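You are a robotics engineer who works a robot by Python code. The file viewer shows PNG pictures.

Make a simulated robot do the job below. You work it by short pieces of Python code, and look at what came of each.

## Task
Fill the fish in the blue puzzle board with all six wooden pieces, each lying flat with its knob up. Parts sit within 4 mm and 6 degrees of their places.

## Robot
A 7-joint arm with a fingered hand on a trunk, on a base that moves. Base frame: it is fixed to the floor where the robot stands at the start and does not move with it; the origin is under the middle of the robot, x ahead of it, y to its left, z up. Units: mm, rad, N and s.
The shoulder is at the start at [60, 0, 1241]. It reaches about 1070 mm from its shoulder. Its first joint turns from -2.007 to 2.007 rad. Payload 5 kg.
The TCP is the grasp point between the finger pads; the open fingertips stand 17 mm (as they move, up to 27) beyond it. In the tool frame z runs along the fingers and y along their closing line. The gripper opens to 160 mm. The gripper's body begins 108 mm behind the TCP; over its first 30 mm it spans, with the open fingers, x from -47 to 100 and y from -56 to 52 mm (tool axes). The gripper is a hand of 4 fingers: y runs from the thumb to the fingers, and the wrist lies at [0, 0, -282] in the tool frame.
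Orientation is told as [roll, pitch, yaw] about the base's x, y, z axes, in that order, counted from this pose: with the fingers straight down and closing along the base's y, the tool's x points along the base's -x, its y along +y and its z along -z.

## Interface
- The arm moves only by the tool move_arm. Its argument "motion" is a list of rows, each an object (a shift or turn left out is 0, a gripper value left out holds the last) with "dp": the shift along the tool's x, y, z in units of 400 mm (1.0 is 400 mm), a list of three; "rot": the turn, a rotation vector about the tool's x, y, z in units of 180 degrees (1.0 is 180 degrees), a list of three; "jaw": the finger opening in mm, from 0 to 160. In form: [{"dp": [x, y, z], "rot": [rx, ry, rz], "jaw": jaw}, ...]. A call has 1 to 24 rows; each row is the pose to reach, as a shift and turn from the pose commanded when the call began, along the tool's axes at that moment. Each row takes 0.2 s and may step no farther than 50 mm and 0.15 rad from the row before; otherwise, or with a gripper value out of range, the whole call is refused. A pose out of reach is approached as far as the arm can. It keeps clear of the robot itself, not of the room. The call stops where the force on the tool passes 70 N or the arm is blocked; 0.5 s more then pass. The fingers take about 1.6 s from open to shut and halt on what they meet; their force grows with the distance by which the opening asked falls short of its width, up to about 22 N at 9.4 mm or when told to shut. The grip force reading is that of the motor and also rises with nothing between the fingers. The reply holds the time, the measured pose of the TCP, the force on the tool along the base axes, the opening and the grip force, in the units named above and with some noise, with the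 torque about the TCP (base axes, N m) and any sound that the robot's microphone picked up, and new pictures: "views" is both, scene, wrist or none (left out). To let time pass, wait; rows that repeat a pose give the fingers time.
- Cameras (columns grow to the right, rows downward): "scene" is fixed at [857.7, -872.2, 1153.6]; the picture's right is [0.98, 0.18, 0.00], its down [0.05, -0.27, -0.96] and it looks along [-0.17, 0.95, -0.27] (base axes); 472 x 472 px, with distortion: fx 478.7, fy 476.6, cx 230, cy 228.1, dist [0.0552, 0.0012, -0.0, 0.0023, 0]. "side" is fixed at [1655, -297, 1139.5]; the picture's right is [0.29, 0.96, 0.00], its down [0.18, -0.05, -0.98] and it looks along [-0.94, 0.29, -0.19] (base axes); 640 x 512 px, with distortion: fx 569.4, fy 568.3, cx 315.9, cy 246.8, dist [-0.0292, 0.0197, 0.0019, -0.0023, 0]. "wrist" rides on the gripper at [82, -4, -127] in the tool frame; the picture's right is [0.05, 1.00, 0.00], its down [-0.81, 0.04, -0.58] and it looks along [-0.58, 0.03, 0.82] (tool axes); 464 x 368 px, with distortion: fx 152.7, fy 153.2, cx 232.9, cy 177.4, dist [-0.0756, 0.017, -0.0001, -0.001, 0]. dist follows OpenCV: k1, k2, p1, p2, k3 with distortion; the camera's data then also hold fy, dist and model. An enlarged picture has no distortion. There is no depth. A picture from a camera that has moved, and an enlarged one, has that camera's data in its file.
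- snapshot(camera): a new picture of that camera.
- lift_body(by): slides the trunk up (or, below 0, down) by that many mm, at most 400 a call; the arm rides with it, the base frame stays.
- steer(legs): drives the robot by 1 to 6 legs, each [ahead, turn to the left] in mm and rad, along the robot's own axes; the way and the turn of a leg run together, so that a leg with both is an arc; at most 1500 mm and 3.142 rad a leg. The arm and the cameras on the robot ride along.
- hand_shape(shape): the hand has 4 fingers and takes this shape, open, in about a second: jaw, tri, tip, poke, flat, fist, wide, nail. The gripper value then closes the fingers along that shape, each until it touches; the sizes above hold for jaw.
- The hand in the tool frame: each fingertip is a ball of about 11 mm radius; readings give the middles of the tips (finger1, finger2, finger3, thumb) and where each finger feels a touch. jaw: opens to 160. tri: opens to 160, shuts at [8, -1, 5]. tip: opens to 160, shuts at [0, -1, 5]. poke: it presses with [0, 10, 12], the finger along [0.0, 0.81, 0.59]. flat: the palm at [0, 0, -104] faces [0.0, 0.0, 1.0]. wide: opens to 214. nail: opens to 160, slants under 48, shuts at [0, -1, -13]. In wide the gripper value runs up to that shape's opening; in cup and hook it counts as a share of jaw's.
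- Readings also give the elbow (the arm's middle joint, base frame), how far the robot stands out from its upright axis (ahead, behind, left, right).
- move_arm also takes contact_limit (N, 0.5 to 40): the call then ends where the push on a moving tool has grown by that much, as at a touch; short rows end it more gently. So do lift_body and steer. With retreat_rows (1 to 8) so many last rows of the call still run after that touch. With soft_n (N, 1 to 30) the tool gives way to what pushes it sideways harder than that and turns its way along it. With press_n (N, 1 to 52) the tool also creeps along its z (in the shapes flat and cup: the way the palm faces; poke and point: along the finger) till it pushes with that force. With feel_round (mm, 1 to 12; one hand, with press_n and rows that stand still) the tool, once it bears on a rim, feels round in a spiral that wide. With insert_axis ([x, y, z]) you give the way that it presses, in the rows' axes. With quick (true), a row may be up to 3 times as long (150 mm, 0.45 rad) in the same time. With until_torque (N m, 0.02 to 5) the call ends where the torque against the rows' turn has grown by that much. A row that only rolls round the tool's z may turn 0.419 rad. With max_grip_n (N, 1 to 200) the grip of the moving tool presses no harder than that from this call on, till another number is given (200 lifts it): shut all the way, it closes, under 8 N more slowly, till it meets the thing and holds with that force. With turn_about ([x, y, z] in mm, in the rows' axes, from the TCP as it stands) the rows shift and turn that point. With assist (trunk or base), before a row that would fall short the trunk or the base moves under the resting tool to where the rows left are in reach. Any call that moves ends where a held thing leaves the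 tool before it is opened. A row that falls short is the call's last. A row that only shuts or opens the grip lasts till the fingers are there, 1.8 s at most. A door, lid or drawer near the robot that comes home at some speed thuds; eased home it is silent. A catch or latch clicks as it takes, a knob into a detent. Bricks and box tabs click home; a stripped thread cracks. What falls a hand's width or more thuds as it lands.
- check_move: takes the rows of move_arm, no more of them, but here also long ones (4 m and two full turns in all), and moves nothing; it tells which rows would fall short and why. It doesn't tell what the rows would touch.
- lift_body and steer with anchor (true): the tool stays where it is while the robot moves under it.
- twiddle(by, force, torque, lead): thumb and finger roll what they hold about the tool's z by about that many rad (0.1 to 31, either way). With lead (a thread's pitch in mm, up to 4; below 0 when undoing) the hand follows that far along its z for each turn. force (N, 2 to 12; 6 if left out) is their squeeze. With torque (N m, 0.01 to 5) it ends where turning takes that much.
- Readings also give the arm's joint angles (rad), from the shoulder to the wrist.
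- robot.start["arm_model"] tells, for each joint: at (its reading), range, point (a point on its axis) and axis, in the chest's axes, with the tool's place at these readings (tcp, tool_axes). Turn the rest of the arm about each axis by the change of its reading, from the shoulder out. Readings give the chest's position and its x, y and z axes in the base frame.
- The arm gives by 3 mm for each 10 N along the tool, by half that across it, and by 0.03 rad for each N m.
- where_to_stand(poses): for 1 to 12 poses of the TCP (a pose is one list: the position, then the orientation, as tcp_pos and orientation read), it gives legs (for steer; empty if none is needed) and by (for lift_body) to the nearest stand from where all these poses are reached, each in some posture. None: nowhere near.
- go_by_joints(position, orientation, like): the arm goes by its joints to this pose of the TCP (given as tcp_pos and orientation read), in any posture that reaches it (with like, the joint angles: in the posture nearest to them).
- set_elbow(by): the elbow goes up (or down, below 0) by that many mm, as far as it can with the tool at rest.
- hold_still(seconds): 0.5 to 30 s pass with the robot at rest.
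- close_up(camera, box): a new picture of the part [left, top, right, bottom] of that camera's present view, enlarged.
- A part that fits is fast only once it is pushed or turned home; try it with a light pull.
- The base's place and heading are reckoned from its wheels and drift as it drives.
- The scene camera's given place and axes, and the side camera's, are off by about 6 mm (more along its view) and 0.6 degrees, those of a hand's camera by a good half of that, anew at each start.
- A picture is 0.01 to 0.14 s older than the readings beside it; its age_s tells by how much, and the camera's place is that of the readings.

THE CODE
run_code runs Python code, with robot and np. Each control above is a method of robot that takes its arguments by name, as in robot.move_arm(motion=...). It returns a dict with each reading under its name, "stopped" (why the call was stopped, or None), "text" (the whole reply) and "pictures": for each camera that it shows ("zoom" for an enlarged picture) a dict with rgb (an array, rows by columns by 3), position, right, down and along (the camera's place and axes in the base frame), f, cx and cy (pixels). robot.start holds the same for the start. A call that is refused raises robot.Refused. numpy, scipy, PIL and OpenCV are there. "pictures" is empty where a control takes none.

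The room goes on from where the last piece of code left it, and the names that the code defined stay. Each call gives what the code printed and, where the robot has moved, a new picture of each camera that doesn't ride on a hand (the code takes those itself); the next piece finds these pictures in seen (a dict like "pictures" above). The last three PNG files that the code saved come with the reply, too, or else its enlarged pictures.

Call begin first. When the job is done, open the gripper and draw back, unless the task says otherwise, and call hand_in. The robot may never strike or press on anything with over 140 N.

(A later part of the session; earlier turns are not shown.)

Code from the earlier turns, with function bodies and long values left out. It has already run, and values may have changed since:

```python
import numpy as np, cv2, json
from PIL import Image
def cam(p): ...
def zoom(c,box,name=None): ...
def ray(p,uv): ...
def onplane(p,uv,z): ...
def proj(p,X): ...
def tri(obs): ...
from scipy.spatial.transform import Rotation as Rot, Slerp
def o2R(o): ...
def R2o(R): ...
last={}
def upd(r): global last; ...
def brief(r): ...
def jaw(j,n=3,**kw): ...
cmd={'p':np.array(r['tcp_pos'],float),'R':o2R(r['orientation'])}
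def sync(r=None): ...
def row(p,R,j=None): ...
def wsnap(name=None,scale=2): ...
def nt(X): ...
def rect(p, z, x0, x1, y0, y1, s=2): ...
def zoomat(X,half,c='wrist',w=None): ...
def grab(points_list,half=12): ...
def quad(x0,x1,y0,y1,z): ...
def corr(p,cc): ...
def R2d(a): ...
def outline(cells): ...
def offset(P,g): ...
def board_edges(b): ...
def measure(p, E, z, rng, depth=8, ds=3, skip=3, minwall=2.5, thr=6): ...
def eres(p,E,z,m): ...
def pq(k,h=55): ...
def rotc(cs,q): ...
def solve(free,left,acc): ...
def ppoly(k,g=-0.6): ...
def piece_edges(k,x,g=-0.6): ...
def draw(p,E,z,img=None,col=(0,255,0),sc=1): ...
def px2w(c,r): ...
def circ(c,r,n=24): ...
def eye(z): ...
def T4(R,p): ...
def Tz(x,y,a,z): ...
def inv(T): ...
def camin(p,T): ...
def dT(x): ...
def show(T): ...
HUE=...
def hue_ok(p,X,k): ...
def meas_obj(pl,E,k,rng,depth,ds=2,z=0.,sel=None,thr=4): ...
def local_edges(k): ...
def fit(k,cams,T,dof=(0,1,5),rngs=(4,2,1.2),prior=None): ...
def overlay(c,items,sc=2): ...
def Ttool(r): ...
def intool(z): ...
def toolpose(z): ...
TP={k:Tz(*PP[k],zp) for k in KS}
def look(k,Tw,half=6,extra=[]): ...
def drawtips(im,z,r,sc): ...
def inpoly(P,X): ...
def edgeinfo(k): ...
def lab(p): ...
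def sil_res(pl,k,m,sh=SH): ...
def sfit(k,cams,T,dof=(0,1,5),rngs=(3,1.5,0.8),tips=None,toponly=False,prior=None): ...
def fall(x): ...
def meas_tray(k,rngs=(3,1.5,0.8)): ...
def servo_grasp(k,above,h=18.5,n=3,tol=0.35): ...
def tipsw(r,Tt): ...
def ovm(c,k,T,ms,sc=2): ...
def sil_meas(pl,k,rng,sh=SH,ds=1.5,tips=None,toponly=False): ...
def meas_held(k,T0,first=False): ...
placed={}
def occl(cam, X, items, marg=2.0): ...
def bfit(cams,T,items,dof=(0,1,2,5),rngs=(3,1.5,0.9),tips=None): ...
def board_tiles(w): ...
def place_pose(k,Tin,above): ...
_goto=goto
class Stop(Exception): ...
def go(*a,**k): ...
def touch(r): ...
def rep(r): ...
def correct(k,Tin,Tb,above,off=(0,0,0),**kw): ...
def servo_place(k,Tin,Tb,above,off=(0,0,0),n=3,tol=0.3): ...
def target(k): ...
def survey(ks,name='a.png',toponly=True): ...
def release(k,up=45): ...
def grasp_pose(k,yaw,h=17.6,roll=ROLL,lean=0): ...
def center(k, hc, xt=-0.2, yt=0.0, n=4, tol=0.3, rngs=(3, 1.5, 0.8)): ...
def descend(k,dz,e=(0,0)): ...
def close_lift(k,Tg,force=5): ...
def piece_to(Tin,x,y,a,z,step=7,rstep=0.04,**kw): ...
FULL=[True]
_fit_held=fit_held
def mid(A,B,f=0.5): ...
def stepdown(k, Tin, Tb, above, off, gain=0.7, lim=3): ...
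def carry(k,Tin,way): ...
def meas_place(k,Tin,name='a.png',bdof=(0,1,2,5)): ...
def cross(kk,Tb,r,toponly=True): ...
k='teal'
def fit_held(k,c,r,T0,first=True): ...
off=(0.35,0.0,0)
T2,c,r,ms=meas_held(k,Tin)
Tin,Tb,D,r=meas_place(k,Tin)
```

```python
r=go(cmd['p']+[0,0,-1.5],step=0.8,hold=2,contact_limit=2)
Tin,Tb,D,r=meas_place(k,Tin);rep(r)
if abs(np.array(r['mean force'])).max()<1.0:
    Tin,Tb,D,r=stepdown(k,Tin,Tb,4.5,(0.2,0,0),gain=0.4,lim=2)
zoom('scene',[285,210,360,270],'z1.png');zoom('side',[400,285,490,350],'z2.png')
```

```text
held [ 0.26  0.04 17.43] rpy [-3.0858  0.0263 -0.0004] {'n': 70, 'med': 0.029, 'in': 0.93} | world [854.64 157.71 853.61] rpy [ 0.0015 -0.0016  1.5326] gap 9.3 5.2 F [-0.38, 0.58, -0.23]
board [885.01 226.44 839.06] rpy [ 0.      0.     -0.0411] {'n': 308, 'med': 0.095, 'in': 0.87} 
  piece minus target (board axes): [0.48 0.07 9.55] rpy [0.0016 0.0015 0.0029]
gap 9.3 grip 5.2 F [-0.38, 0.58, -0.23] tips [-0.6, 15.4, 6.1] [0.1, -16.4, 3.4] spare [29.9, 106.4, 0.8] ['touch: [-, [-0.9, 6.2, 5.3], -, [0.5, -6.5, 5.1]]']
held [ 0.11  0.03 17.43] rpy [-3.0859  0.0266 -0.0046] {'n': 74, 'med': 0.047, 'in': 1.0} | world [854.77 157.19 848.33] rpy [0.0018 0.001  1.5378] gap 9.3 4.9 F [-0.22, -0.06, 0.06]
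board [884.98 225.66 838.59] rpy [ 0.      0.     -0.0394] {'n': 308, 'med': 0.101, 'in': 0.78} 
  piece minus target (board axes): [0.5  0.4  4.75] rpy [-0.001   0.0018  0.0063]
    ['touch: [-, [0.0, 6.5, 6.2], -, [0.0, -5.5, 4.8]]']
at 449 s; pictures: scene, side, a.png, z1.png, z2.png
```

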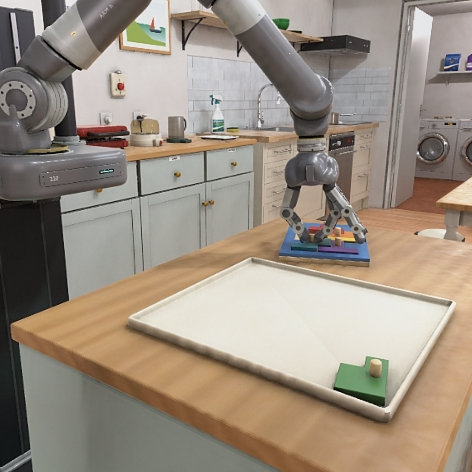

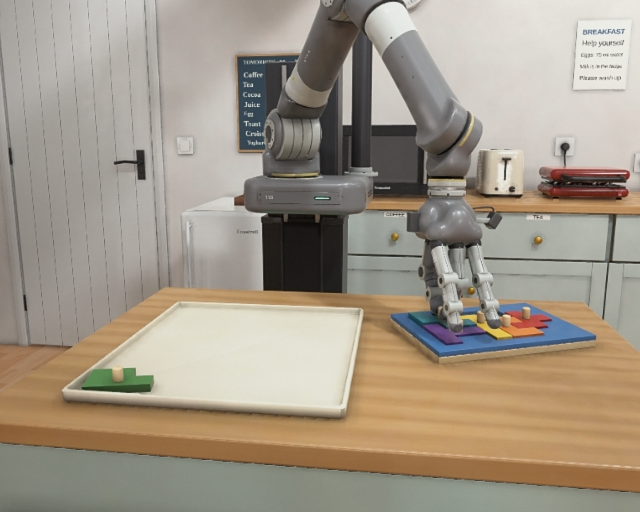

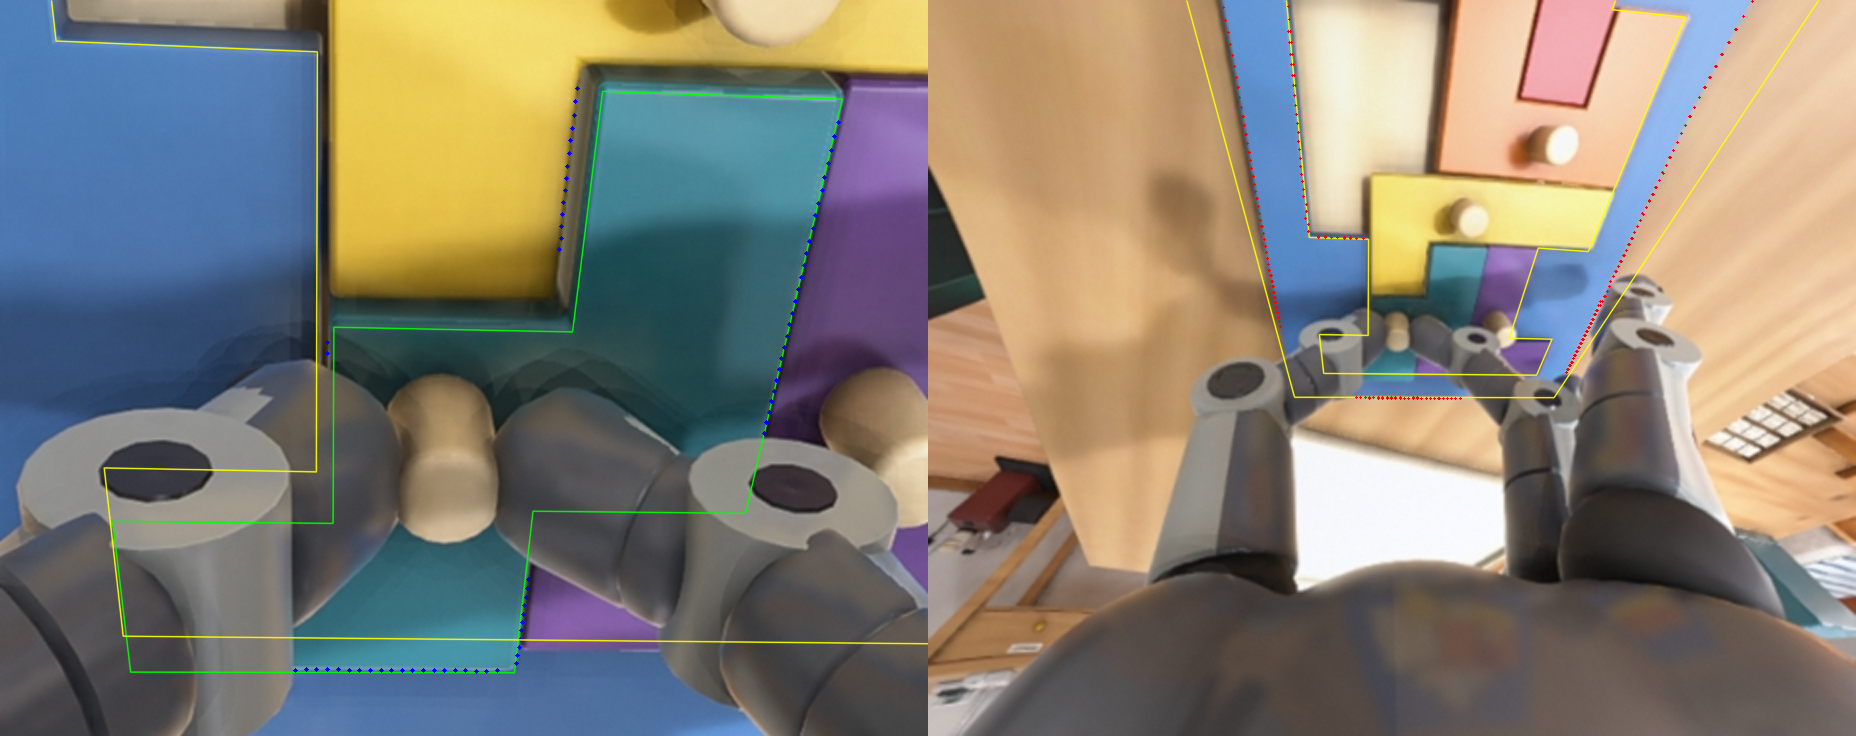

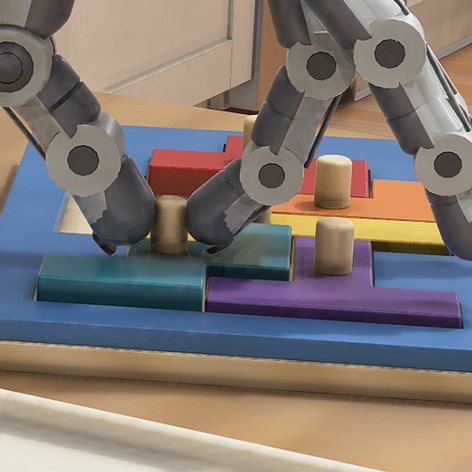

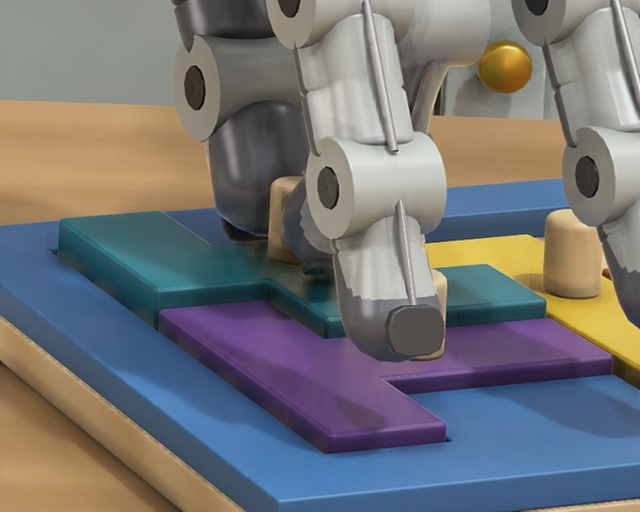

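```python
r=go(cmd['p']+[-0.1,-0.1,-3.5],step=0.9,hold=2,contact_limit=2.5);rep(r)
def release(k,up=45,j=20):
    r=jaw(13,2);r=jaw(j,3);rep(r)
    placed[k]=target(k)
    r=go(cmd['p']+[0,0,20],step=3,contact_limit=4);r=go(cmd['p']+[0,0,up-20],step=10)
release(k)
r=go([915,215,920],[0,0,-0.04],j=120,hold=1)
survey(['orange','red','yellow','purple','teal'],name='b.png')
zoom('side',[395,290,565,360],'z1.png')
```

```text
gap 9.3 grip 4.8 F [-0.29, -0.07, -0.66] tips [-0.6, 15.4, 6.1] [0.1, -16.4, 3.4] spare [29.9, 106.4, 0.8] ['touch: [-, [0.6, 7.2, 5.9], -, [1.0, -6.1, 4.9]]']
gap 20.6 grip 0.1 F [0.1, -0.18, 0.18] tips [0.7, 20.2, 6.2] [0.4, -22.4, 3.9] spare [30.0, 123.9, -14.4] []
board [885.09 226.58 838.74] rpy [-0.0018 -0.0018 -0.0401] {'n': 287, 'med': 0.017, 'in': 0.91}
  orange off [-0.03  0.87] yaw -0.0074 {'n': 92, 'med': 0.043, 'in': 1.0}
  red off [0.13 0.27] yaw -0.0052 {'n': 94, 'med': 0.004, 'in': 1.0}
  yellow off [ 0.04 -0.14] yaw 0.005 {'n': 169, 'med': 0.095, 'in': 0.91}
  purple off [0.38 0.41] yaw 0.0011 {'n': 72, 'med': 0.002, 'in': 1.0}
  teal off [-0.34  0.31] yaw 0.0015 {'n': 113, 'med': 0.034, 'in': 0.92}
at 460 s; pictures: scene, side, z1.png
```

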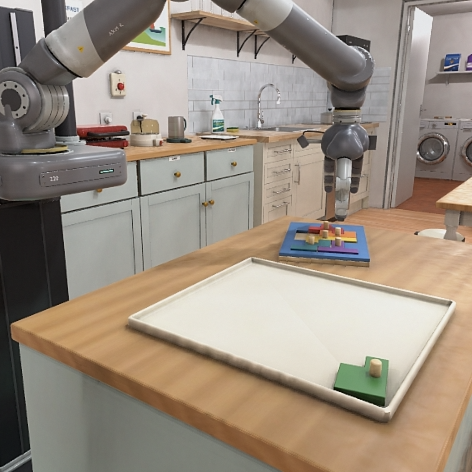

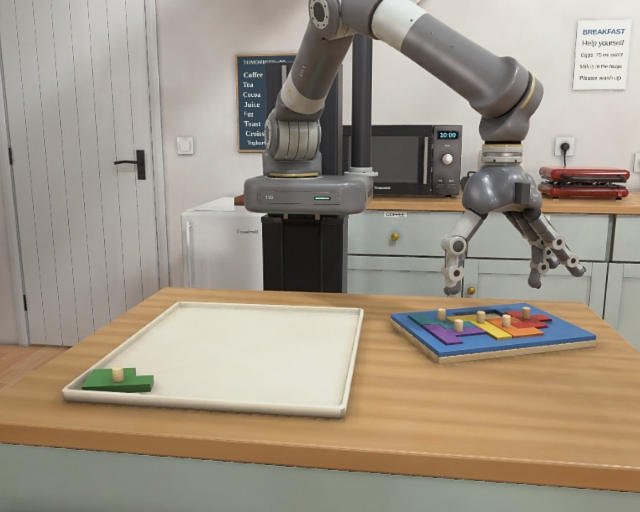

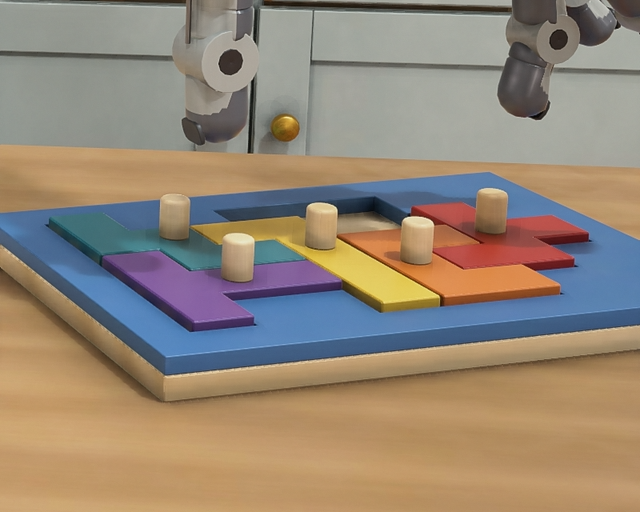

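```python
k='green';FULL[0]=True
r=go([860,0,930],[0,0,-1.6],j=40)
r=go([850,-150,930],[0,0,-3.2],j=40)
r=go([860,-270,920],[0,0,-4.894],j=26);print(r['joint angles'])
for ro in (0.065,0.045,0.025,0):
    p,R=grasp_pose(k,-0.1804+np.pi/2,h=18.2,roll=ro)
    print(ro,robot.check_move(motion=[row(p+[0,0,40],R),row(p+[0,0,20],R),row(p,R)])['text'])
```

```text
[-0.377, 0.962, -0.728, 1.29, 0.278, 1.33, 2.065]
0.065 would fall short: row 1 (row 1: the arm is stretched; short by 3.0 mm and 0.0 rad; another posture of the arm reaches the last pose; with assist the robot looks for a place from which the rows are in reach)
fingertips at the last pose, as now bent (base frame): [[807.0, -352.0, 879.0], [911.0, -340.0, 851.0], [820.0, -293.0, 876.0], [959.0, -349.0, 850.0]]
0.045 every row is in reach
fingertips at the last pose, as now bent (base frame): [[806.0, -352.0, 877.0], [911.0, -340.0, 851.0], [820.0, -293.0, 874.0], [959.0, -349.0, 851.0]]
0.025 every row is in reach
fingertips at the last pose, as now bent (base frame): [[806.0, -352.0, 874.0], [911.0, -340.0, 851.0], [819.0, -293.0, 871.0], [959.0, -349.0, 851.0]]
0 every row is in reach
fingertips at the last pose, as now bent (base frame): [[805.0, -352.0, 871.0], [911.0, -340.0, 850.0], [819.0, -293.0, 868.0], [959.0, -349.0, 852.0]]
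at 471 s; pictures: scene, side
```

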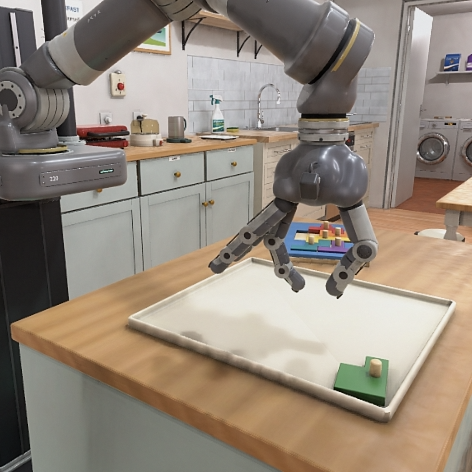

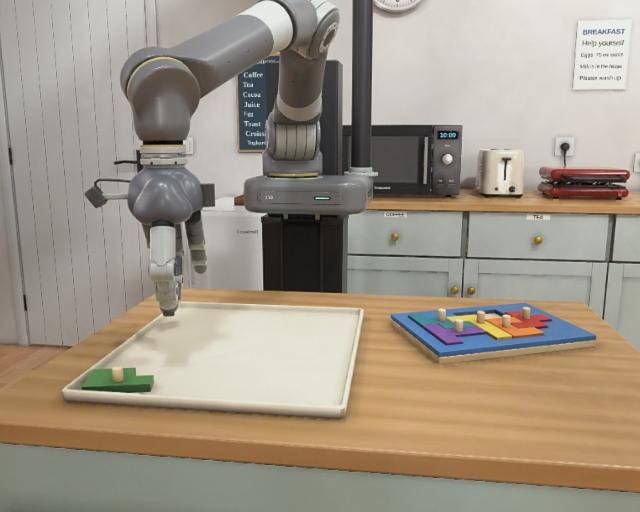

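```python
HUE['green']=(122,35,.12)
p,R=grasp_pose(k,-0.1804+np.pi/2,h=18.4,roll=0.035)
r=go(p+[-25,12,45],R,j=24,step=15);r=go(p+[0,0,24],R,j=24,step=6,hold=2);print(r['joint angles'],r['chest position'])
Tg,c,r=center(k,13.5+9,n=3,tol=0.6)
zoom('scene',[320,320,430,420],'z1.png')
Image.fromarray(drawtips(overlay(intool(c),[(k,Tg,(0,255,0))]),c,r,2)).save('a.png')
```

```text
[-0.068, 1.386, -0.707, 0.431, 0.143, 1.756, 2.1] [226.1, 85.1, 1147.4]
tray [ 931.65 -344.38  837.35] rpy [ 0.      0.     -0.1799] {'n': 123, 'med': 0.052, 'in': 0.86} | in tool [-0.71  0.25 43.05] rpy [ 3.138   0.0348 -1.5718] | tool [ 933.2 -345.5  880.4] read [934.8, -345.2, 881.0] cmd [ 934.1 -344.2  879.7]
   err tool [-0.59  1.04 15.56] F [0.41, 0.33, 0.08]
tray [ 933.62 -345.02  836.79] rpy [ 0.      0.     -0.1833] {'n': 120, 'med': 0.056, 'in': 0.85} | in tool [ 1.12 -0.7  26.85] rpy [ 3.1407  0.0351 -1.5714] | tool [ 934.1 -344.   863.6] read [934.1, -343.6, 863.8] cmd [ 932.7 -343.3  864.2]
   err tool [ 1.3   0.09 -0.63] F [-0.26, 0.39, -0.12]
tray [ 933.27 -344.71  836.5 ] rpy [ 0.      0.     -0.1834] {'n': 113, 'med': 0.042, 'in': 0.85} | in tool [-0.14 -1.22 27.83] rpy [ 3.138   0.0337 -1.5719] | tool [ 932.9 -344.9  864.4] read [933.2, -344.4, 865.8] cmd [ 932.4 -344.6  864.8]
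   err tool [-0.02 -0.47  0.34] F [-0.35, -0.37, -0.19]
at 479 s; pictures: scene, side, z1.png, a.png
```

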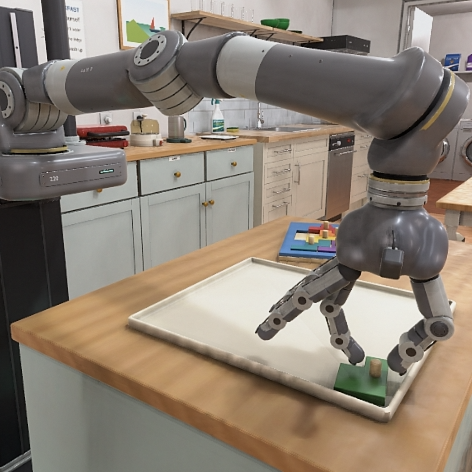

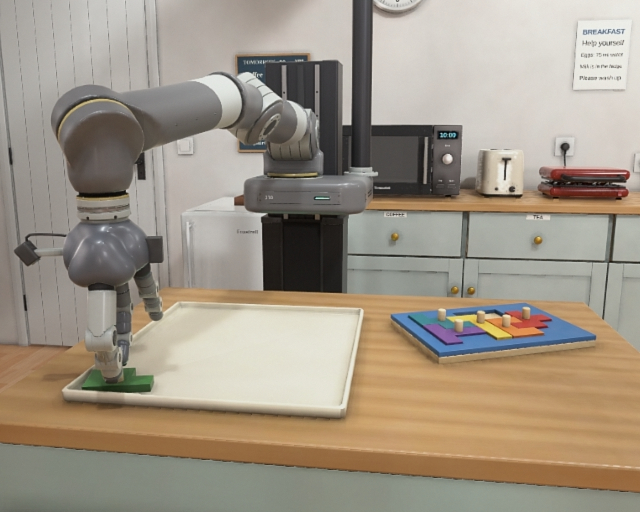

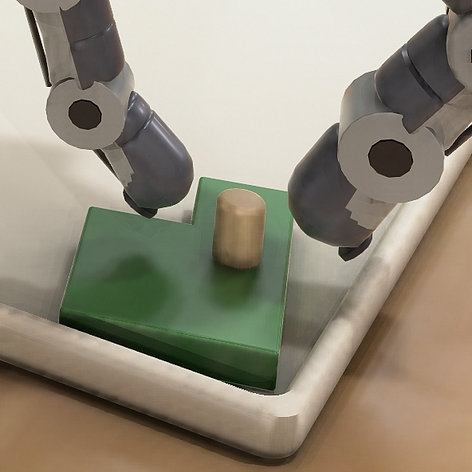

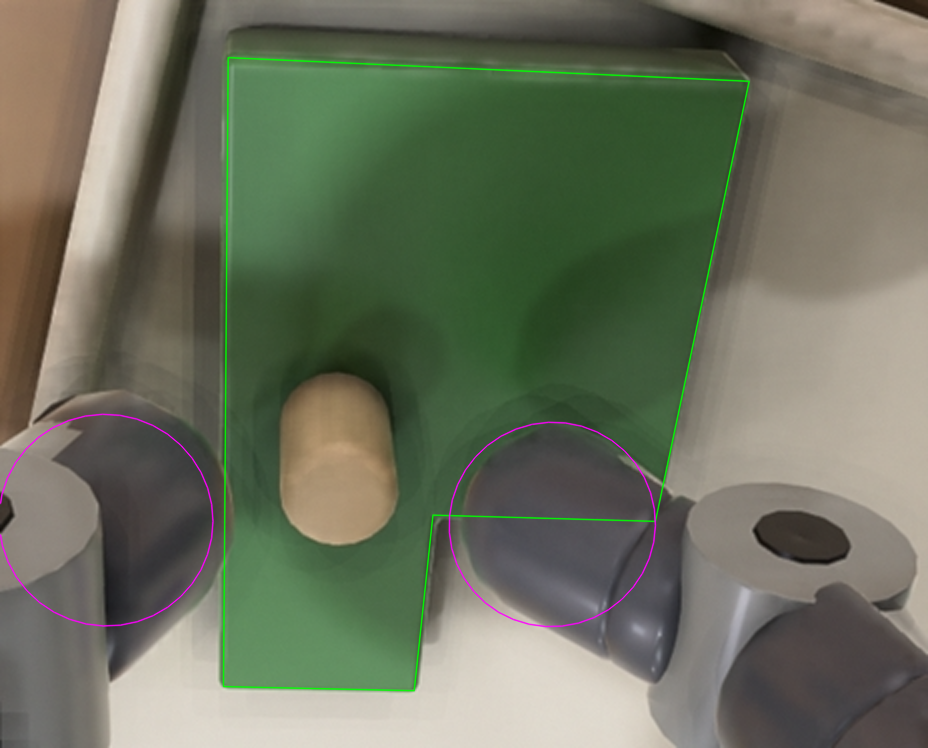

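```python
r=jaw(20,2)
descend(k,8.6)
Tg,c,r=center(k,13.5,n=4,tol=0.3)
Tin=close_lift(k,Tg)
zoom('scene',[325,335,425,420],'z1.png')
```

```text
gap 21.9 grip 0.1 F [-0.03, -0.12, -0.01] tips [0.2, 20.7, 6.5] [-0.2, -23.2, 4.3] spare [29.8, 124.1, -14.2] []
tray [ 932.74 -344.03  837.17] rpy [ 0.      0.     -0.1804] {'n': 106, 'med': 0.042, 'in': 0.88} | in tool [-1.45  0.03 18.71] rpy [ 3.1391  0.0334 -1.5721] | tool [ 933.1 -345.6  855.9] read [933.8, -346.5, 855.9] cmd [ 932.4 -344.6  856.2]
   err tool [-1.28  0.48  0.21] F [0.15, -0.14, 0.09]
tray [ 933.26 -343.5   838.68] rpy [ 0.      0.     -0.1822] {'n': 110, 'med': 0.037, 'in': 0.84} | in tool [ 0.97 -0.49 18.69] rpy [ 3.1378  0.0341 -1.5715] | tool [ 933.6 -342.6  857.4] read [933.5, -344.1, 855.0] cmd [ 932.1 -343.2  856. ]
   err tool [ 1.12 -0.03  0.2 ] F [0.13, -0.36, -0.1]
tray [ 933.3  -344.35  836.94] rpy [ 0.      0.     -0.1821] {'n': 107, 'med': 0.038, 'in': 0.87} | in tool [-1.06 -0.56 19.07] rpy [ 3.1411  0.0353 -1.5714] | tool [ 933.2 -345.4  856. ] read [933.4, -344.8, 856.9] cmd [ 932.  -344.3  855.8]
   err tool [-0.87 -0.08  0.58] F [0.22, 0.47, -0.63]
tray [ 932.55 -344.29  837.2 ] rpy [ 0.      0.     -0.1815] {'n': 108, 'med': 0.049, 'in': 0.83} | in tool [ 0.4  -0.76 18.86] rpy [ 3.1379  0.035  -1.5717] | tool [ 932.5 -343.9  856.1] read [932.7, -343.7, 855.1] cmd [ 932.2 -343.5  855.2]
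   err tool [ 0.55 -0.29  0.37] F [0.21, 0.05, 0.24]
gap 14.9 grip 0.1 F [0.12, 0.13, 0.07] tips [-0.1, 17.9, 6.9] [0.0, -20.5, 4.1] spare [28.9, 124.7, -14.8] []
gap 7.8 grip 5.3 F [-0.09, -0.23, 0.35] tips [0.3, 13.6, 6.2] [-0.3, -17.4, 4.5] spare [30.1, 102.7, -0.5] ['touch: [-, [-0.7, 5.5, 6.7], -, [-0.9, -7.4, 7.1]]']
held [ 0.71 -0.32 22.89] rpy [ 3.1372  0.0345 -1.5698] {'n': 82, 'med': 0.02, 'in': 0.98} | world [ 932.85 -345.18  837.36] rpy [-0.0036  0.0007 -0.1849] gap 7.8 5.1 F [-0.57, 0.16, -0.2]
gap 7.8 grip 5.1 F [-0.57, 0.16, -0.2] tips [0.3, 13.6, 6.2] [-0.3, -17.4, 4.5] spare [29.7, 100.6, 0.8] ['touch: [-, [-0.5, 6.4, 6.9], -, [0.1, -6.7, 6.8]]']
held [-0.17 -0.26 23.16] rpy [-3.1296  0.0156 -1.5684] {'n': 117, 'med': 0.006, 'in': 1.0} | world [ 931.73 -344.86  842.32] rpy [ 0.0131  0.0195 -0.1871] gap 7.6 5.0 F [0.04, 0.11, -0.49]
gap 7.6 grip 5.0 F [0.04, 0.11, -0.49] tips [0.3, 13.6, 6.2] [-0.3, -17.4, 4.5] spare [29.7, 100.6, 0.8] ['touch: [-, [-0.4, 5.7, 6.5], -, [-0.5, -7.2, 6.9]]']
at 492 s; pictures: scene, side, a.png, z1.png
```

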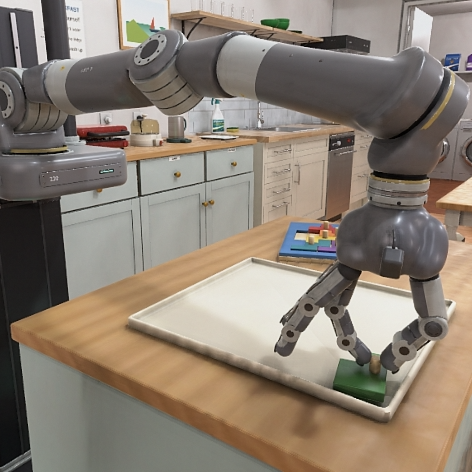

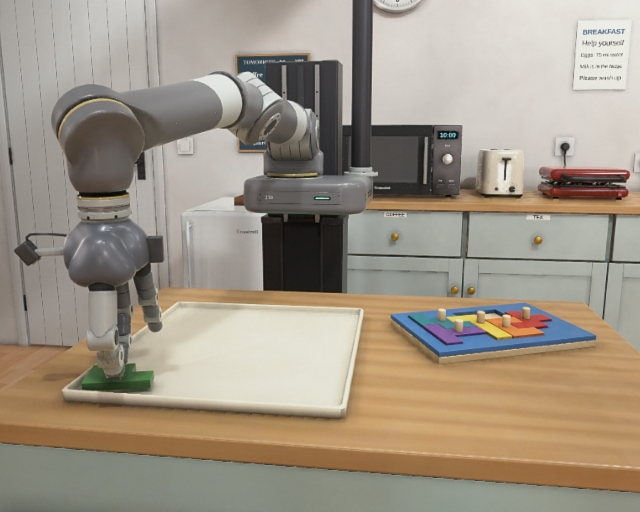

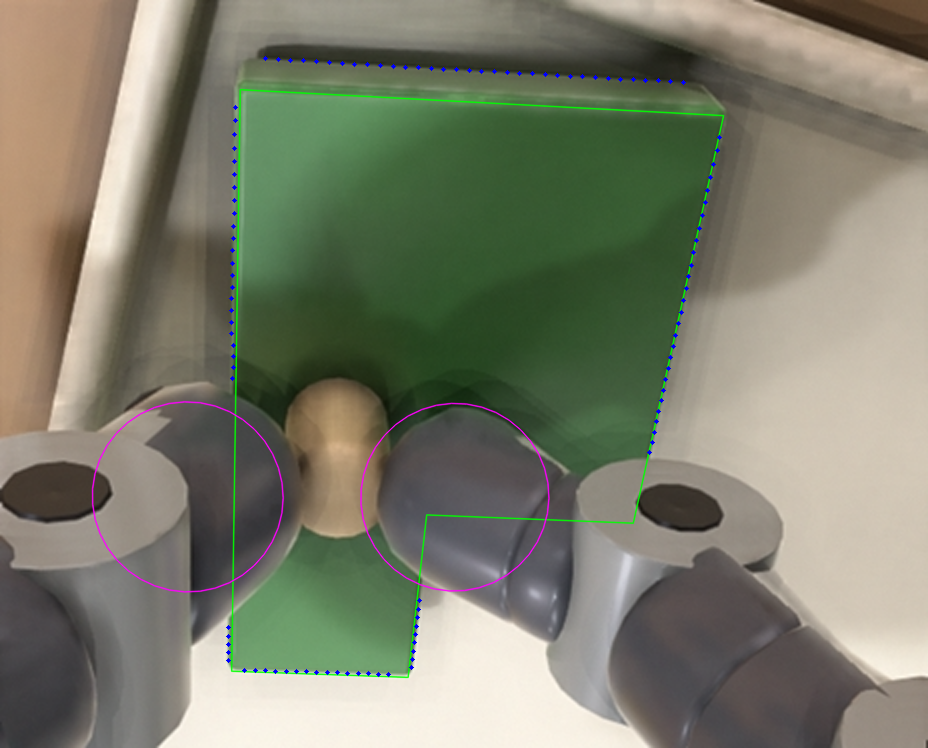

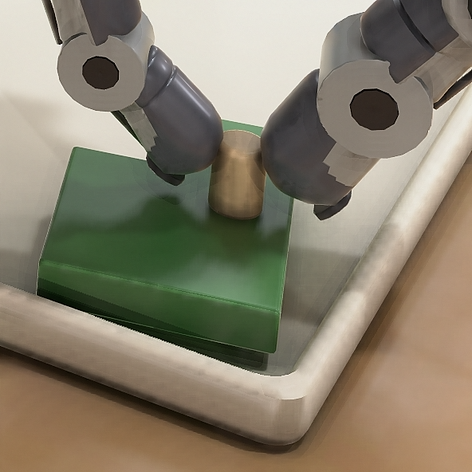

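```python
print(cmd['p'],last['tcp_pos'],last['chest position'],last['joint angles'])
FULL[0]=False
sync()
r=go(cmd['p']+[-3,3,-2],step=1,hold=1,contact_limit=3);rep(r)
Tin,c,r,ms=meas_held(k,Tin)
r=go(cmd['p']+[-35,35,0],step=3,hold=1,contact_limit=3);rep(r)
Tin,c,r,ms=meas_held(k,Tin);print(cmd['p'],last['tcp_pos'],last['chest position'],last['joint angles'])
```

```text
[ 932.16843943 -343.48861925  860.24065041] [932.9, -344.9, 865.2] [226.1, 85.3, 1147.4] [-0.082, 1.382, -0.695, 0.482, 0.161, 1.702, 2.11]
gap 7.6 grip 5.2 F [0.1, 0.2, -0.8] tips [0.3, 13.6, 6.2] [-0.3, -17.4, 4.5] spare [29.7, 100.6, 0.8] ['touch: [-, [-0.5, 6.2, 6.4], -, [0.2, -7.2, 6.3]]']
held [-0.19 -0.26 23.16] rpy [-3.1296  0.0156 -1.5684] {'n': 114, 'med': 0.009, 'in': 1.0} | world [ 929.25 -340.41  840.72] rpy [ 0.013   0.0209 -0.1853] gap 7.6 5.1 F [-0.2, 0.2, -0.43]
gap 6.6 grip 5.1 F [-0.4, -0.1, -0.7] tips [-0.6, 14.4, 7.5] [-0.3, -15.9, 4.1] spare [30.6, 100.2, 2.2] ['touch: [-, [0.7, 6.9, 7.8], -, [-1.0, -5.7, 7.3]]']
held [ 0.52 -1.04 23.16] rpy [-3.1295  0.0156 -1.5646] {'n': 79, 'med': 0.175, 'in': 0.73} | world [ 895.77 -305.63  840.58] rpy [ 0.0132  0.0167 -0.1895] gap 6.1 4.8 F [-0.02, -0.01, 0.05]
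[ 894.9 -306.9  863.2] [894.4, -305.1, 863.7] [226.1, 85.3, 1147.4] [-0.253, 1.173, -0.679, 0.99, 0.251, 1.424, 2.096]
at 498 s; pictures: scene, side, 1331_zoom.png, 1335_zoom.png
```

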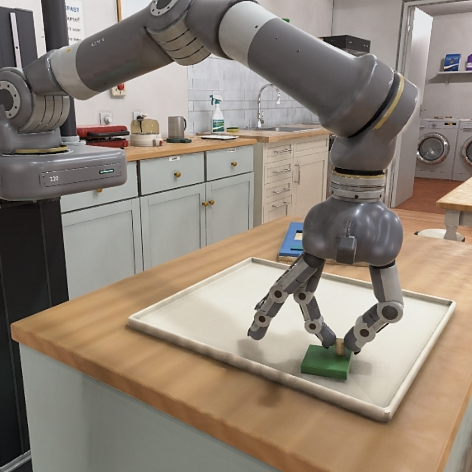

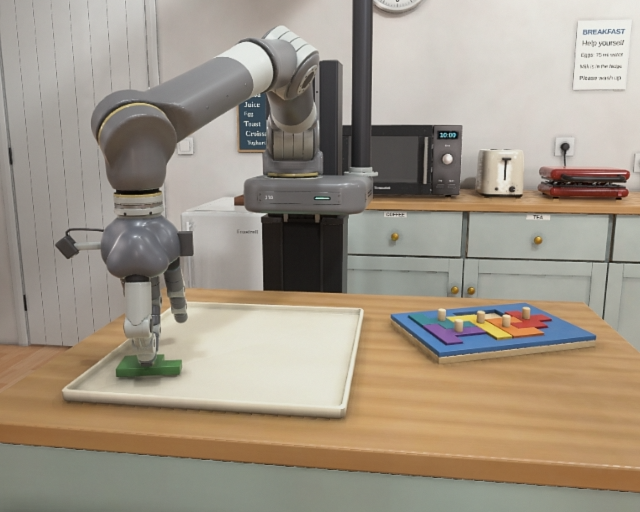

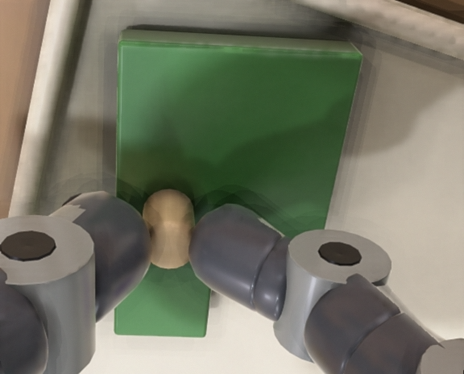

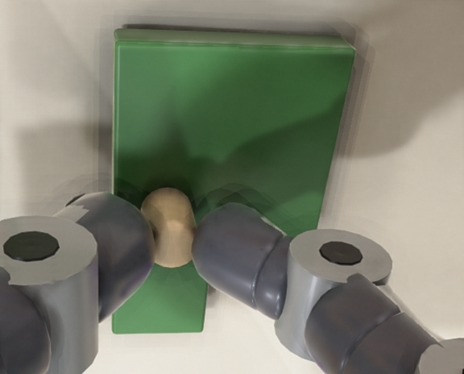

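```python
r=_goto(cmd['p']+[0,0,-2],step=0.7,hold=1,contact_limit=2);rep(r)
r=jaw(13,2);r=jaw(22,3);rep(r)
r=go(cmd['p']+[0,0,10],step=3,hold=1)
TP[k]=Tz(895.5,-305.3,-0.188,837.3);FULL[0]=True
T,Tt,c,r=meas_tray(k,rngs=(5,3,1.5,0.8));TP[k]=Tz(T[0,3],T[1,3],np.arctan2(T[1,0],T[0,0]),837.3)
p,R=grasp_pose(k,np.arctan2(T[1,0],T[0,0])+np.pi/2,h=17.9)
r=go(p+[0,0,10],R,step=3,rstep=0.02,hold=2)
Tg,c,r=center(k,13.0+9,n=2,tol=0.6)
descend(k,8.3)
Tg,c,r=center(k,13.2,n=3,tol=0.4)
r=jaw(16,2);rep(r)
Tg,c,r=center(k,13.2,n=1)
zoom('scene',[290,315,390,400],'z1.png')
Image.fromarray(drawtips(overlay(intool(c),[(k,Tg,(0,255,0))]),c,r,2)).save('a.png')
```

```text
gap 6.1 grip 5.1 F [0.2, 0.0, -0.1] tips [-0.6, 14.4, 7.5] [-0.3, -15.9, 4.1] spare [30.6, 100.2, 2.2] ['touch: [-, [0.1, 7.5, 7.7], -, [-0.5, -6.5, 6.9]]']
gap 20.4 grip 0.1 F [-0.28, -0.12, -0.14] tips [0.0, 20.8, 6.0] [0.9, -24.5, 5.3] spare [29.5, 124.5, -14.9] []
tray [ 893.13 -305.52  837.47] rpy [ 0.      0.     -0.1753] {'n': 125, 'med': 0.056, 'in': 0.98} | in tool [ 0.18  0.12 34.39] rpy [ 3.1392  0.0341 -1.5783] | tool [ 894.4 -305.6  871.8] read [894.3, -306.0, 871.0] cmd [ 894.9 -306.9  871.2]
tray [ 892.67 -306.15  837.38] rpy [ 0.     0.    -0.177] {'n': 127, 'med': 0.059, 'in': 0.99} | in tool [ 0.43 -1.98 28.61] rpy [-3.139   0.0644 -1.5716] | tool [ 892.6 -305.6  866.1] read [893.1, -304.7, 866.6] cmd [ 893.4 -305.6  865.2]
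   err tool [ 0.69 -0.57  1.66] F [-0.04, 0.31, 0.26]
tray [ 894.04 -304.96  837.75] rpy [ 0.      0.     -0.1766] {'n': 124, 'med': 0.052, 'in': 0.98} | in tool [ 0.41 -1.75 26.93] rpy [-3.1391  0.0619 -1.5721] | tool [ 894.  -304.5  864.7] read [893.9, -305.5, 864.6] cmd [ 893.8 -306.3  863.5]
   err tool [ 0.66 -0.39 -0.03] F [0.07, -0.14, -0.05]
gap 19.6 grip 0.2 F [-0.24, -0.23, 0.17] tips [0.0, 20.8, 6.0] [0.6, -23.3, 5.3] spare [30.7, 124.4, -15.0] []
tray [ 892.77 -305.02  836.78] rpy [ 0.      0.     -0.1735] {'n': 124, 'med': 0.041, 'in': 0.92} | in tool [ 0.31 -0.42 18.32] rpy [-3.1397  0.0618 -1.5722] | tool [ 893.5 -304.8  855.1] read [894.5, -304.6, 854.9] cmd [ 893.8 -306.3  855.2]
   err tool [0.53 0.39 0.14] F [-0.34, 0.03, -0.11]
tray [ 893.96 -306.16  838.18] rpy [ 0.      0.     -0.1764] {'n': 123, 'med': 0.077, 'in': 0.93} | in tool [-0.01 -1.28 18.12] rpy [-3.1404  0.0622 -1.5722] | tool [ 893.8 -306.1  856.3] read [893.6, -305.3, 856.8] cmd [ 893.3 -306.8  855.1]
   err tool [ 0.21 -0.46 -0.05] F [0.25, -0.18, -0.11]
gap 16.8 grip 0.1 F [-0.18, -0.15, 0.24] tips [0.4, 16.8, 5.7] [-0.9, -19.0, 2.3] spare [29.6, 122.4, -13.3] []
tray [ 893.38 -306.    838.13] rpy [ 0.    0.   -0.17] {'n': 121, 'med': 0.054, 'in': 0.98} | in tool [-0.06 -0.67 18.11] rpy [-3.1408  0.0622 -1.5786] | tool [ 893.8 -306.1  856.2] read [893.6, -305.3, 856.7] cmd [ 893.3 -306.8  855.1]
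   err tool [ 0.16  0.15 -0.06] F [-0.06, 0.21, -0.31]
at 511 s; pictures: scene, side, z1.png, a.png
```

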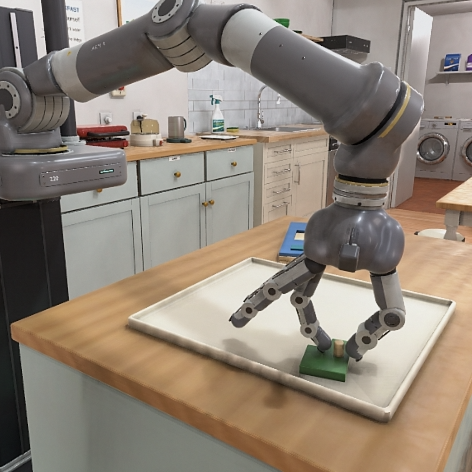

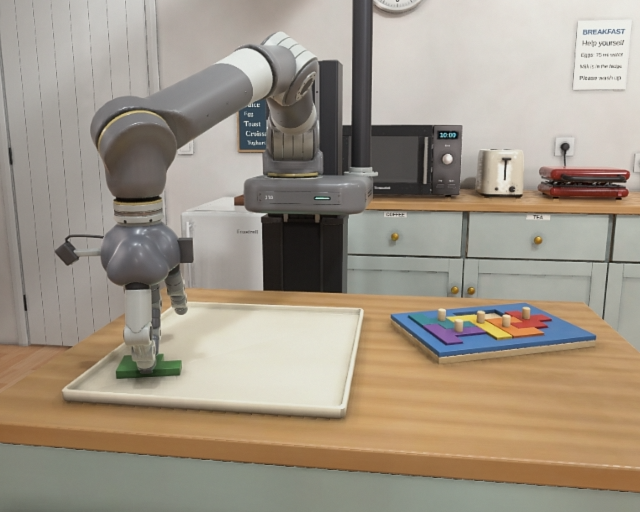

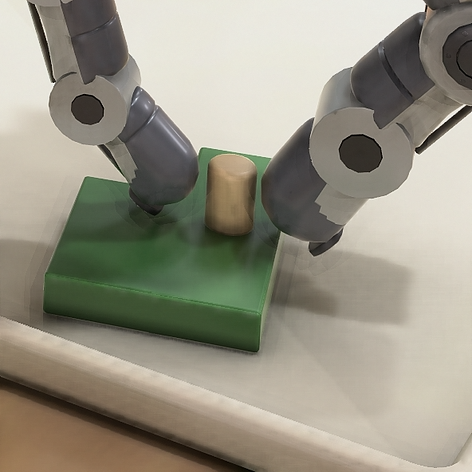

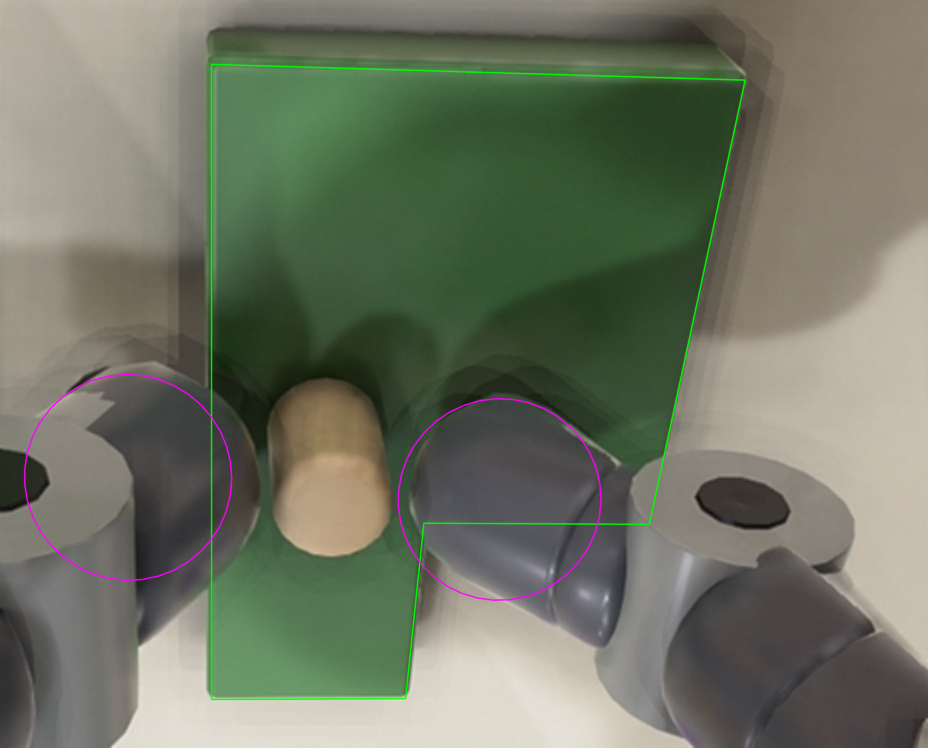

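```python
r=jaw(0,5,max_grip_n=5);rep(r)
FULL[0]=True
def meas_full(k,T0):
    r=upd(robot.hold_still(seconds=0.5));w=wsnap();Tt=toolpose(w)
    X=(Tt@T0@np.c_[ppoly(k),np.zeros(len(ppoly(k))),np.ones(len(ppoly(k)))].T).T[:,:3]
    z=zoomat(X,9,w=w);c=intool(z);lab(c)
    T,info,ms=_fit_held(k,c,r,T0,True)
    print('held',show(T),info,'| world',show(toolpose(z)@T),'gap',r['finger_gap'],r['grip_force'],'F',r['mean force'])
    return T,c,r,ms
Tin,c,r,ms=meas_full(k,Tg)
r=go(cmd['p']+[0,0,5],step=1,hold=1,contact_limit=5)
Tin,c,r,ms=meas_full(k,Tin);rep(r)
Image.fromarray(drawtips(ovm(c,k,Tin,ms),c,r,2)).save('a.png')
zoom('scene',[290,315,390,400],'z1.png')
```

```text
gap 9.5 grip 4.5 F [0.03, 0.06, 0.01] tips [0.0, 14.1, 5.4] [0.3, -17.5, 4.3] spare [30.2, 100.1, 1.2] ['touch: [-, [0.2, 7.2, 5.4], -, [0.2, -5.1, 4.4]]']
held [-3.09  0.22 18.03] rpy [ 3.1399  0.0696 -1.5864] {'n': 101, 'med': 0.009, 'in': 1.0} | world [ 893.04 -302.86  838.26] rpy [-0.002  -0.0074 -0.1622] gap 9.5 5.3 F [0.05, 0.05, 0.11]
held [-0.47  0.14 18.07] rpy [-3.1211  0.0758 -1.587 ] {'n': 117, 'med': 0.004, 'in': 1.0} | world [ 891.87 -305.33  841.86] rpy [ 0.0184 -0.0149 -0.1611] gap 9.5 4.7 F [-0.5, 0.07, -0.51]
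gap 9.5 grip 4.7 F [-0.5, 0.07, -0.51] tips [0.0, 14.1, 5.4] [0.3, -17.5, 4.3] spare [29.7, 100.3, 2.1] ['touch: [-, [0.7, 7.0, 5.0], -, [0.0, -5.5, 5.2]]']
at 515 s; pictures: scene, side, a.png, z1.png
```

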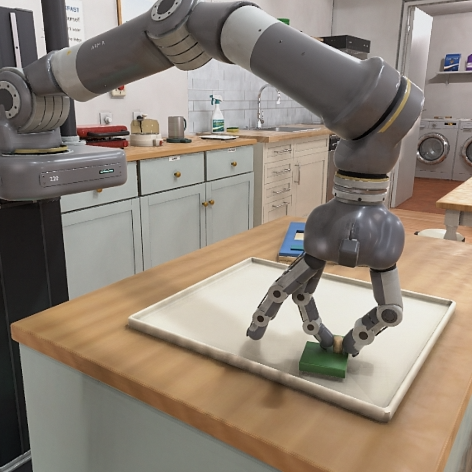

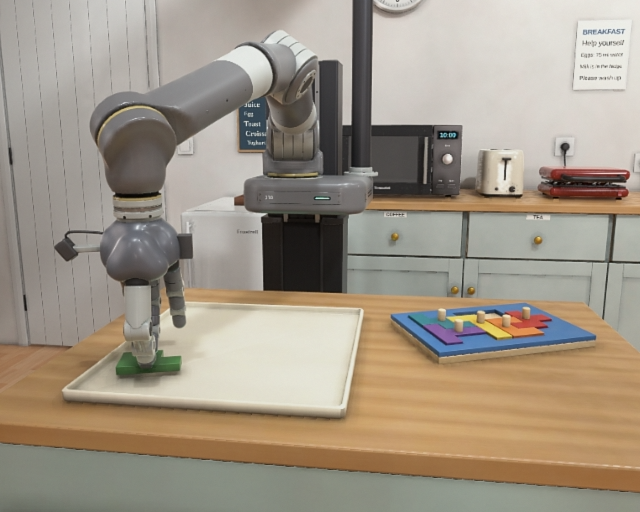

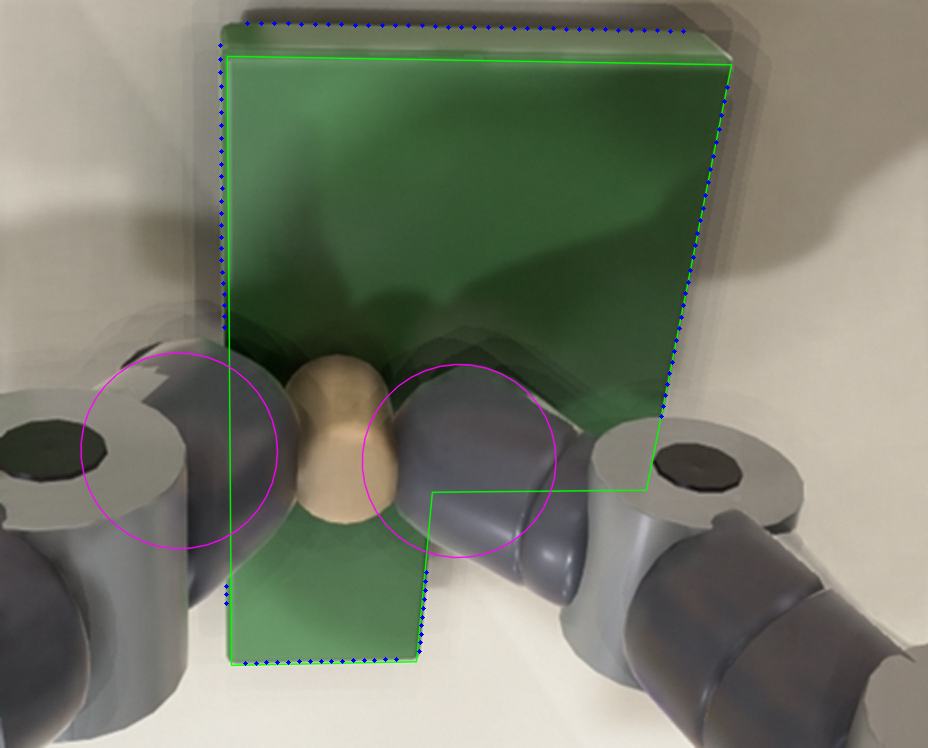

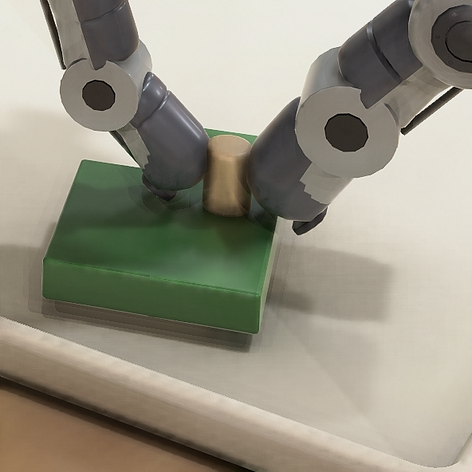

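```python
def fit_held(k,c,r,T0,first=True):
    tips=tipsw(r,np.eye(4))
    T,info,ms=sfit(k,[c],T0,dof=(0,1,5),rngs=(1.3,0.7),tips=tips)
    if FULL[0]:
        def prior(T2):
            D=inv(T0)@T2;return np.r_[Rot.from_matrix(D[:3,:3]).as_rotvec()[:2]*4,D[2,3]*0.1]
        T,info,ms=sfit(k,[c],T,dof=(0,1,2,3,4,5),rngs=(0.8,0.6),tips=tips,prior=prior)
    return T,info,ms
Tin=carry(k,Tin,[(888,-298,-0.16,853),(870,-250,0.5,853),(855,-200,1.2,853),(840,-150,1.9,853),(825,-100,2.6,853),(812,-50,3.1,856)])
FULL[0]=True;Tin,c,r,ms=meas_held(k,Tin);print(r['joint angles'])
Tin=carry(k,Tin,[(803,30,3.1,861),(796,110,3.1,861),(796,190,3.1,861),(800,242,3.1,861)])
FULL[0]=False
p,R=place_pose(k,Tin,17)
r=go(p+[-1,0,0],R,step=5,rstep=0.03,hold=2)
Tin,Tb,D,r=meas_place(k,Tin);rep(r)
FULL[0]=True;T2,c,r,ms=meas_held(k,Tin);FULL[0]=False
cross('red',Tb,r);cross('orange',Tb,r)
zoom('scene',[275,195,375,270],'z1.png')
```

```text
held [-0.46  0.14 18.07] rpy [-3.1211  0.0758 -1.5871] {'n': 114, 'med': 0.006, 'in': 1.0} | world [ 890.42 -297.22  853.31] rpy [-0.0015 -0.0031 -0.1621] gap 9.5 5.2 F [-0.19, -0.2, -0.16]
      ['touch: [-, [0.4, 7.8, 5.7], -, [-0.2, -6.4, 4.6]]']
held [-0.5   0.13 18.07] rpy [-3.1212  0.0758 -1.5876] {'n': 114, 'med': 0.005, 'in': 1.0} | world [ 869.83 -249.82  853.27] rpy [-0.0027  0.0008  0.4962] gap 9.5 5.2 F [-0.08, -0.08, 0.05]
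      ['touch: [-, [0.0, 7.2, 4.7], -, [0.0, -5.9, 5.0]]']
held [-0.54  0.14 18.07] rpy [-3.1212  0.0758 -1.5878] {'n': 114, 'med': 0.007, 'in': 1.0} | world [ 854.8  -198.53  854.62] rpy [ 0.0051 -0.0039  1.2024] gap 9.5 4.9 F [0.44, -0.2, 0.02]
      ['touch: [-, [0.3, 7.6, 5.5], -, [0.0, -6.7, 5.1]]']
held [-0.54  0.11 18.07] rpy [-3.1211  0.0758 -1.5872] {'n': 114, 'med': 0.033, 'in': 1.0} | world [ 840.69 -147.71  854.09] rpy [ 0.0004 -0.0005  1.8995] gap 9.5 5.0 F [0.15, -0.07, 0.03]
      ['touch: [-, [-0.2, 6.8, 5.4], -, [0.1, -5.8, 4.9]]']
held [-0.56  0.14 18.07] rpy [-3.1213  0.0758 -1.5887] {'n': 114, 'med': 0.043, 'in': 1.0} | world [826.11 -98.32 854.88] rpy [0.0023 0.0026 2.6007] gap 9.5 5.3 F [-0.26, 0.05, 0.0]
      ['touch: [-, [0.0, 6.9, 5.4], -, [-0.1, -5.5, 5.1]]']
held [-0.57  0.17 18.07] rpy [-3.1213  0.0758 -1.5888] {'n': 114, 'med': 0.046, 'in': 1.0} | world [812.77 -48.46 857.19] rpy [0.0002 0.0004 3.0971] gap 9.5 4.8 F [0.25, 0.22, -0.01]
      ['touch: [-, [-0.9, 7.6, 4.2], -, [0.1, -6.5, 4.8]]']
held [-0.57  0.22 18.18] rpy [-3.1156  0.0787 -1.5874] {'n': 118, 'med': 0.009, 'in': 1.0} | world [812.83 -48.36 857.09] rpy [ 0.0058 -0.0025  3.0958] gap 9.5 5.6 F [-0.39, -0.03, -0.61]
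[-0.145, 0.606, 0.143, 1.885, -0.26, 0.679, -0.258]
held [-0.58  0.21 18.17] rpy [-3.1156  0.0787 -1.5875] {'n': 115, 'med': 0.038, 'in': 0.97} | world [803.27  31.3  861.97] rpy [ 0.0033 -0.0036  3.096 ] gap 9.5 4.8 F [-0.31, -0.18, -0.27]
      ['touch: [-, [0.3, 6.9, 5.2], -, [-0.4, -6.4, 5.9]]']
held [-0.58  0.22 18.18] rpy [-3.1157  0.0787 -1.5889] {'n': 114, 'med': 0.069, 'in': 0.91} | world [794.81 109.95 860.62] rpy [ 0.005  -0.0025  3.0985] gap 9.5 5.6 F [0.33, 0.07, -0.36]
      ['touch: [-, [0.2, 7.3, 5.4], -, [0.0, -6.0, 5.1]]']
held [-0.64  0.2  18.17] rpy [-3.1158  0.0788 -1.5911] {'n': 114, 'med': 0.075, 'in': 0.99} | world [795.73 190.1  862.44] rpy [ 0.0043 -0.0045  3.0996] gap 9.5 5.3 F [0.04, 0.12, -0.34]
      ['touch: [-, [-0.6, 7.0, 6.1], -, [-0.2, -6.6, 4.8]]']
held [-0.64  0.18 18.17] rpy [-3.1159  0.0788 -1.5923] {'n': 114, 'med': 0.08, 'in': 1.0} | world [800.6  244.44 862.78] rpy [ 0.0048 -0.0044  3.1006] gap 9.5 5.2 F [-0.13, 0.13, -0.15]
      ['touch: [-, [-0.2, 7.1, 5.0], -, [-0.3, -5.8, 4.7]]']
held [-0.63  0.17 18.17] rpy [-3.1158  0.0787 -1.5909] {'n': 114, 'med': 0.111, 'in': 0.95} | world [829.81 244.09 860.51] rpy [ 0.0037 -0.0037  3.0993] gap 9.5 5.2 F [-0.07, -0.59, -0.31]
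board [886.61 225.56 838.15] rpy [ 0.      0.     -0.0405] {'n': 214, 'med': 0.102, 'in': 0.99} 
  piece minus target (board axes): [-1.51  2.22 17.35] rpy [-0.0037  0.0037 -0.0018]
gap 9.5 grip 5.2 F [-0.07, -0.59, -0.31] tips [0.0, 14.1, 5.4] [0.3, -17.5, 4.3] spare [29.7, 100.3, 2.1] ['touch: [-, [0.4, 6.9, 5.1], -, [-0.1, -6.8, 4.9]]']
held [-0.41  0.07 17.45] rpy [-3.1156  0.0782 -1.5906] {'n': 117, 'med': 0.042, 'in': 1.0} | world [829.57 244.32 861.22] rpy [ 0.0039 -0.0032  3.099 ] gap 9.5 4.6 F [0.15, -0.09, -0.51]
  cross red off [0.23 0.63] -0.0023 was [0.13 0.27] {'n': 110, 'med': 0.049, 'in': 0.85}
  cross orange off [0.01 0.96] -0.0083 was [-0.03  0.87] {'n': 69, 'med': 0.042, 'in': 0.97}
at 554 s; pictures: scene, side, a.png, z1.png
```

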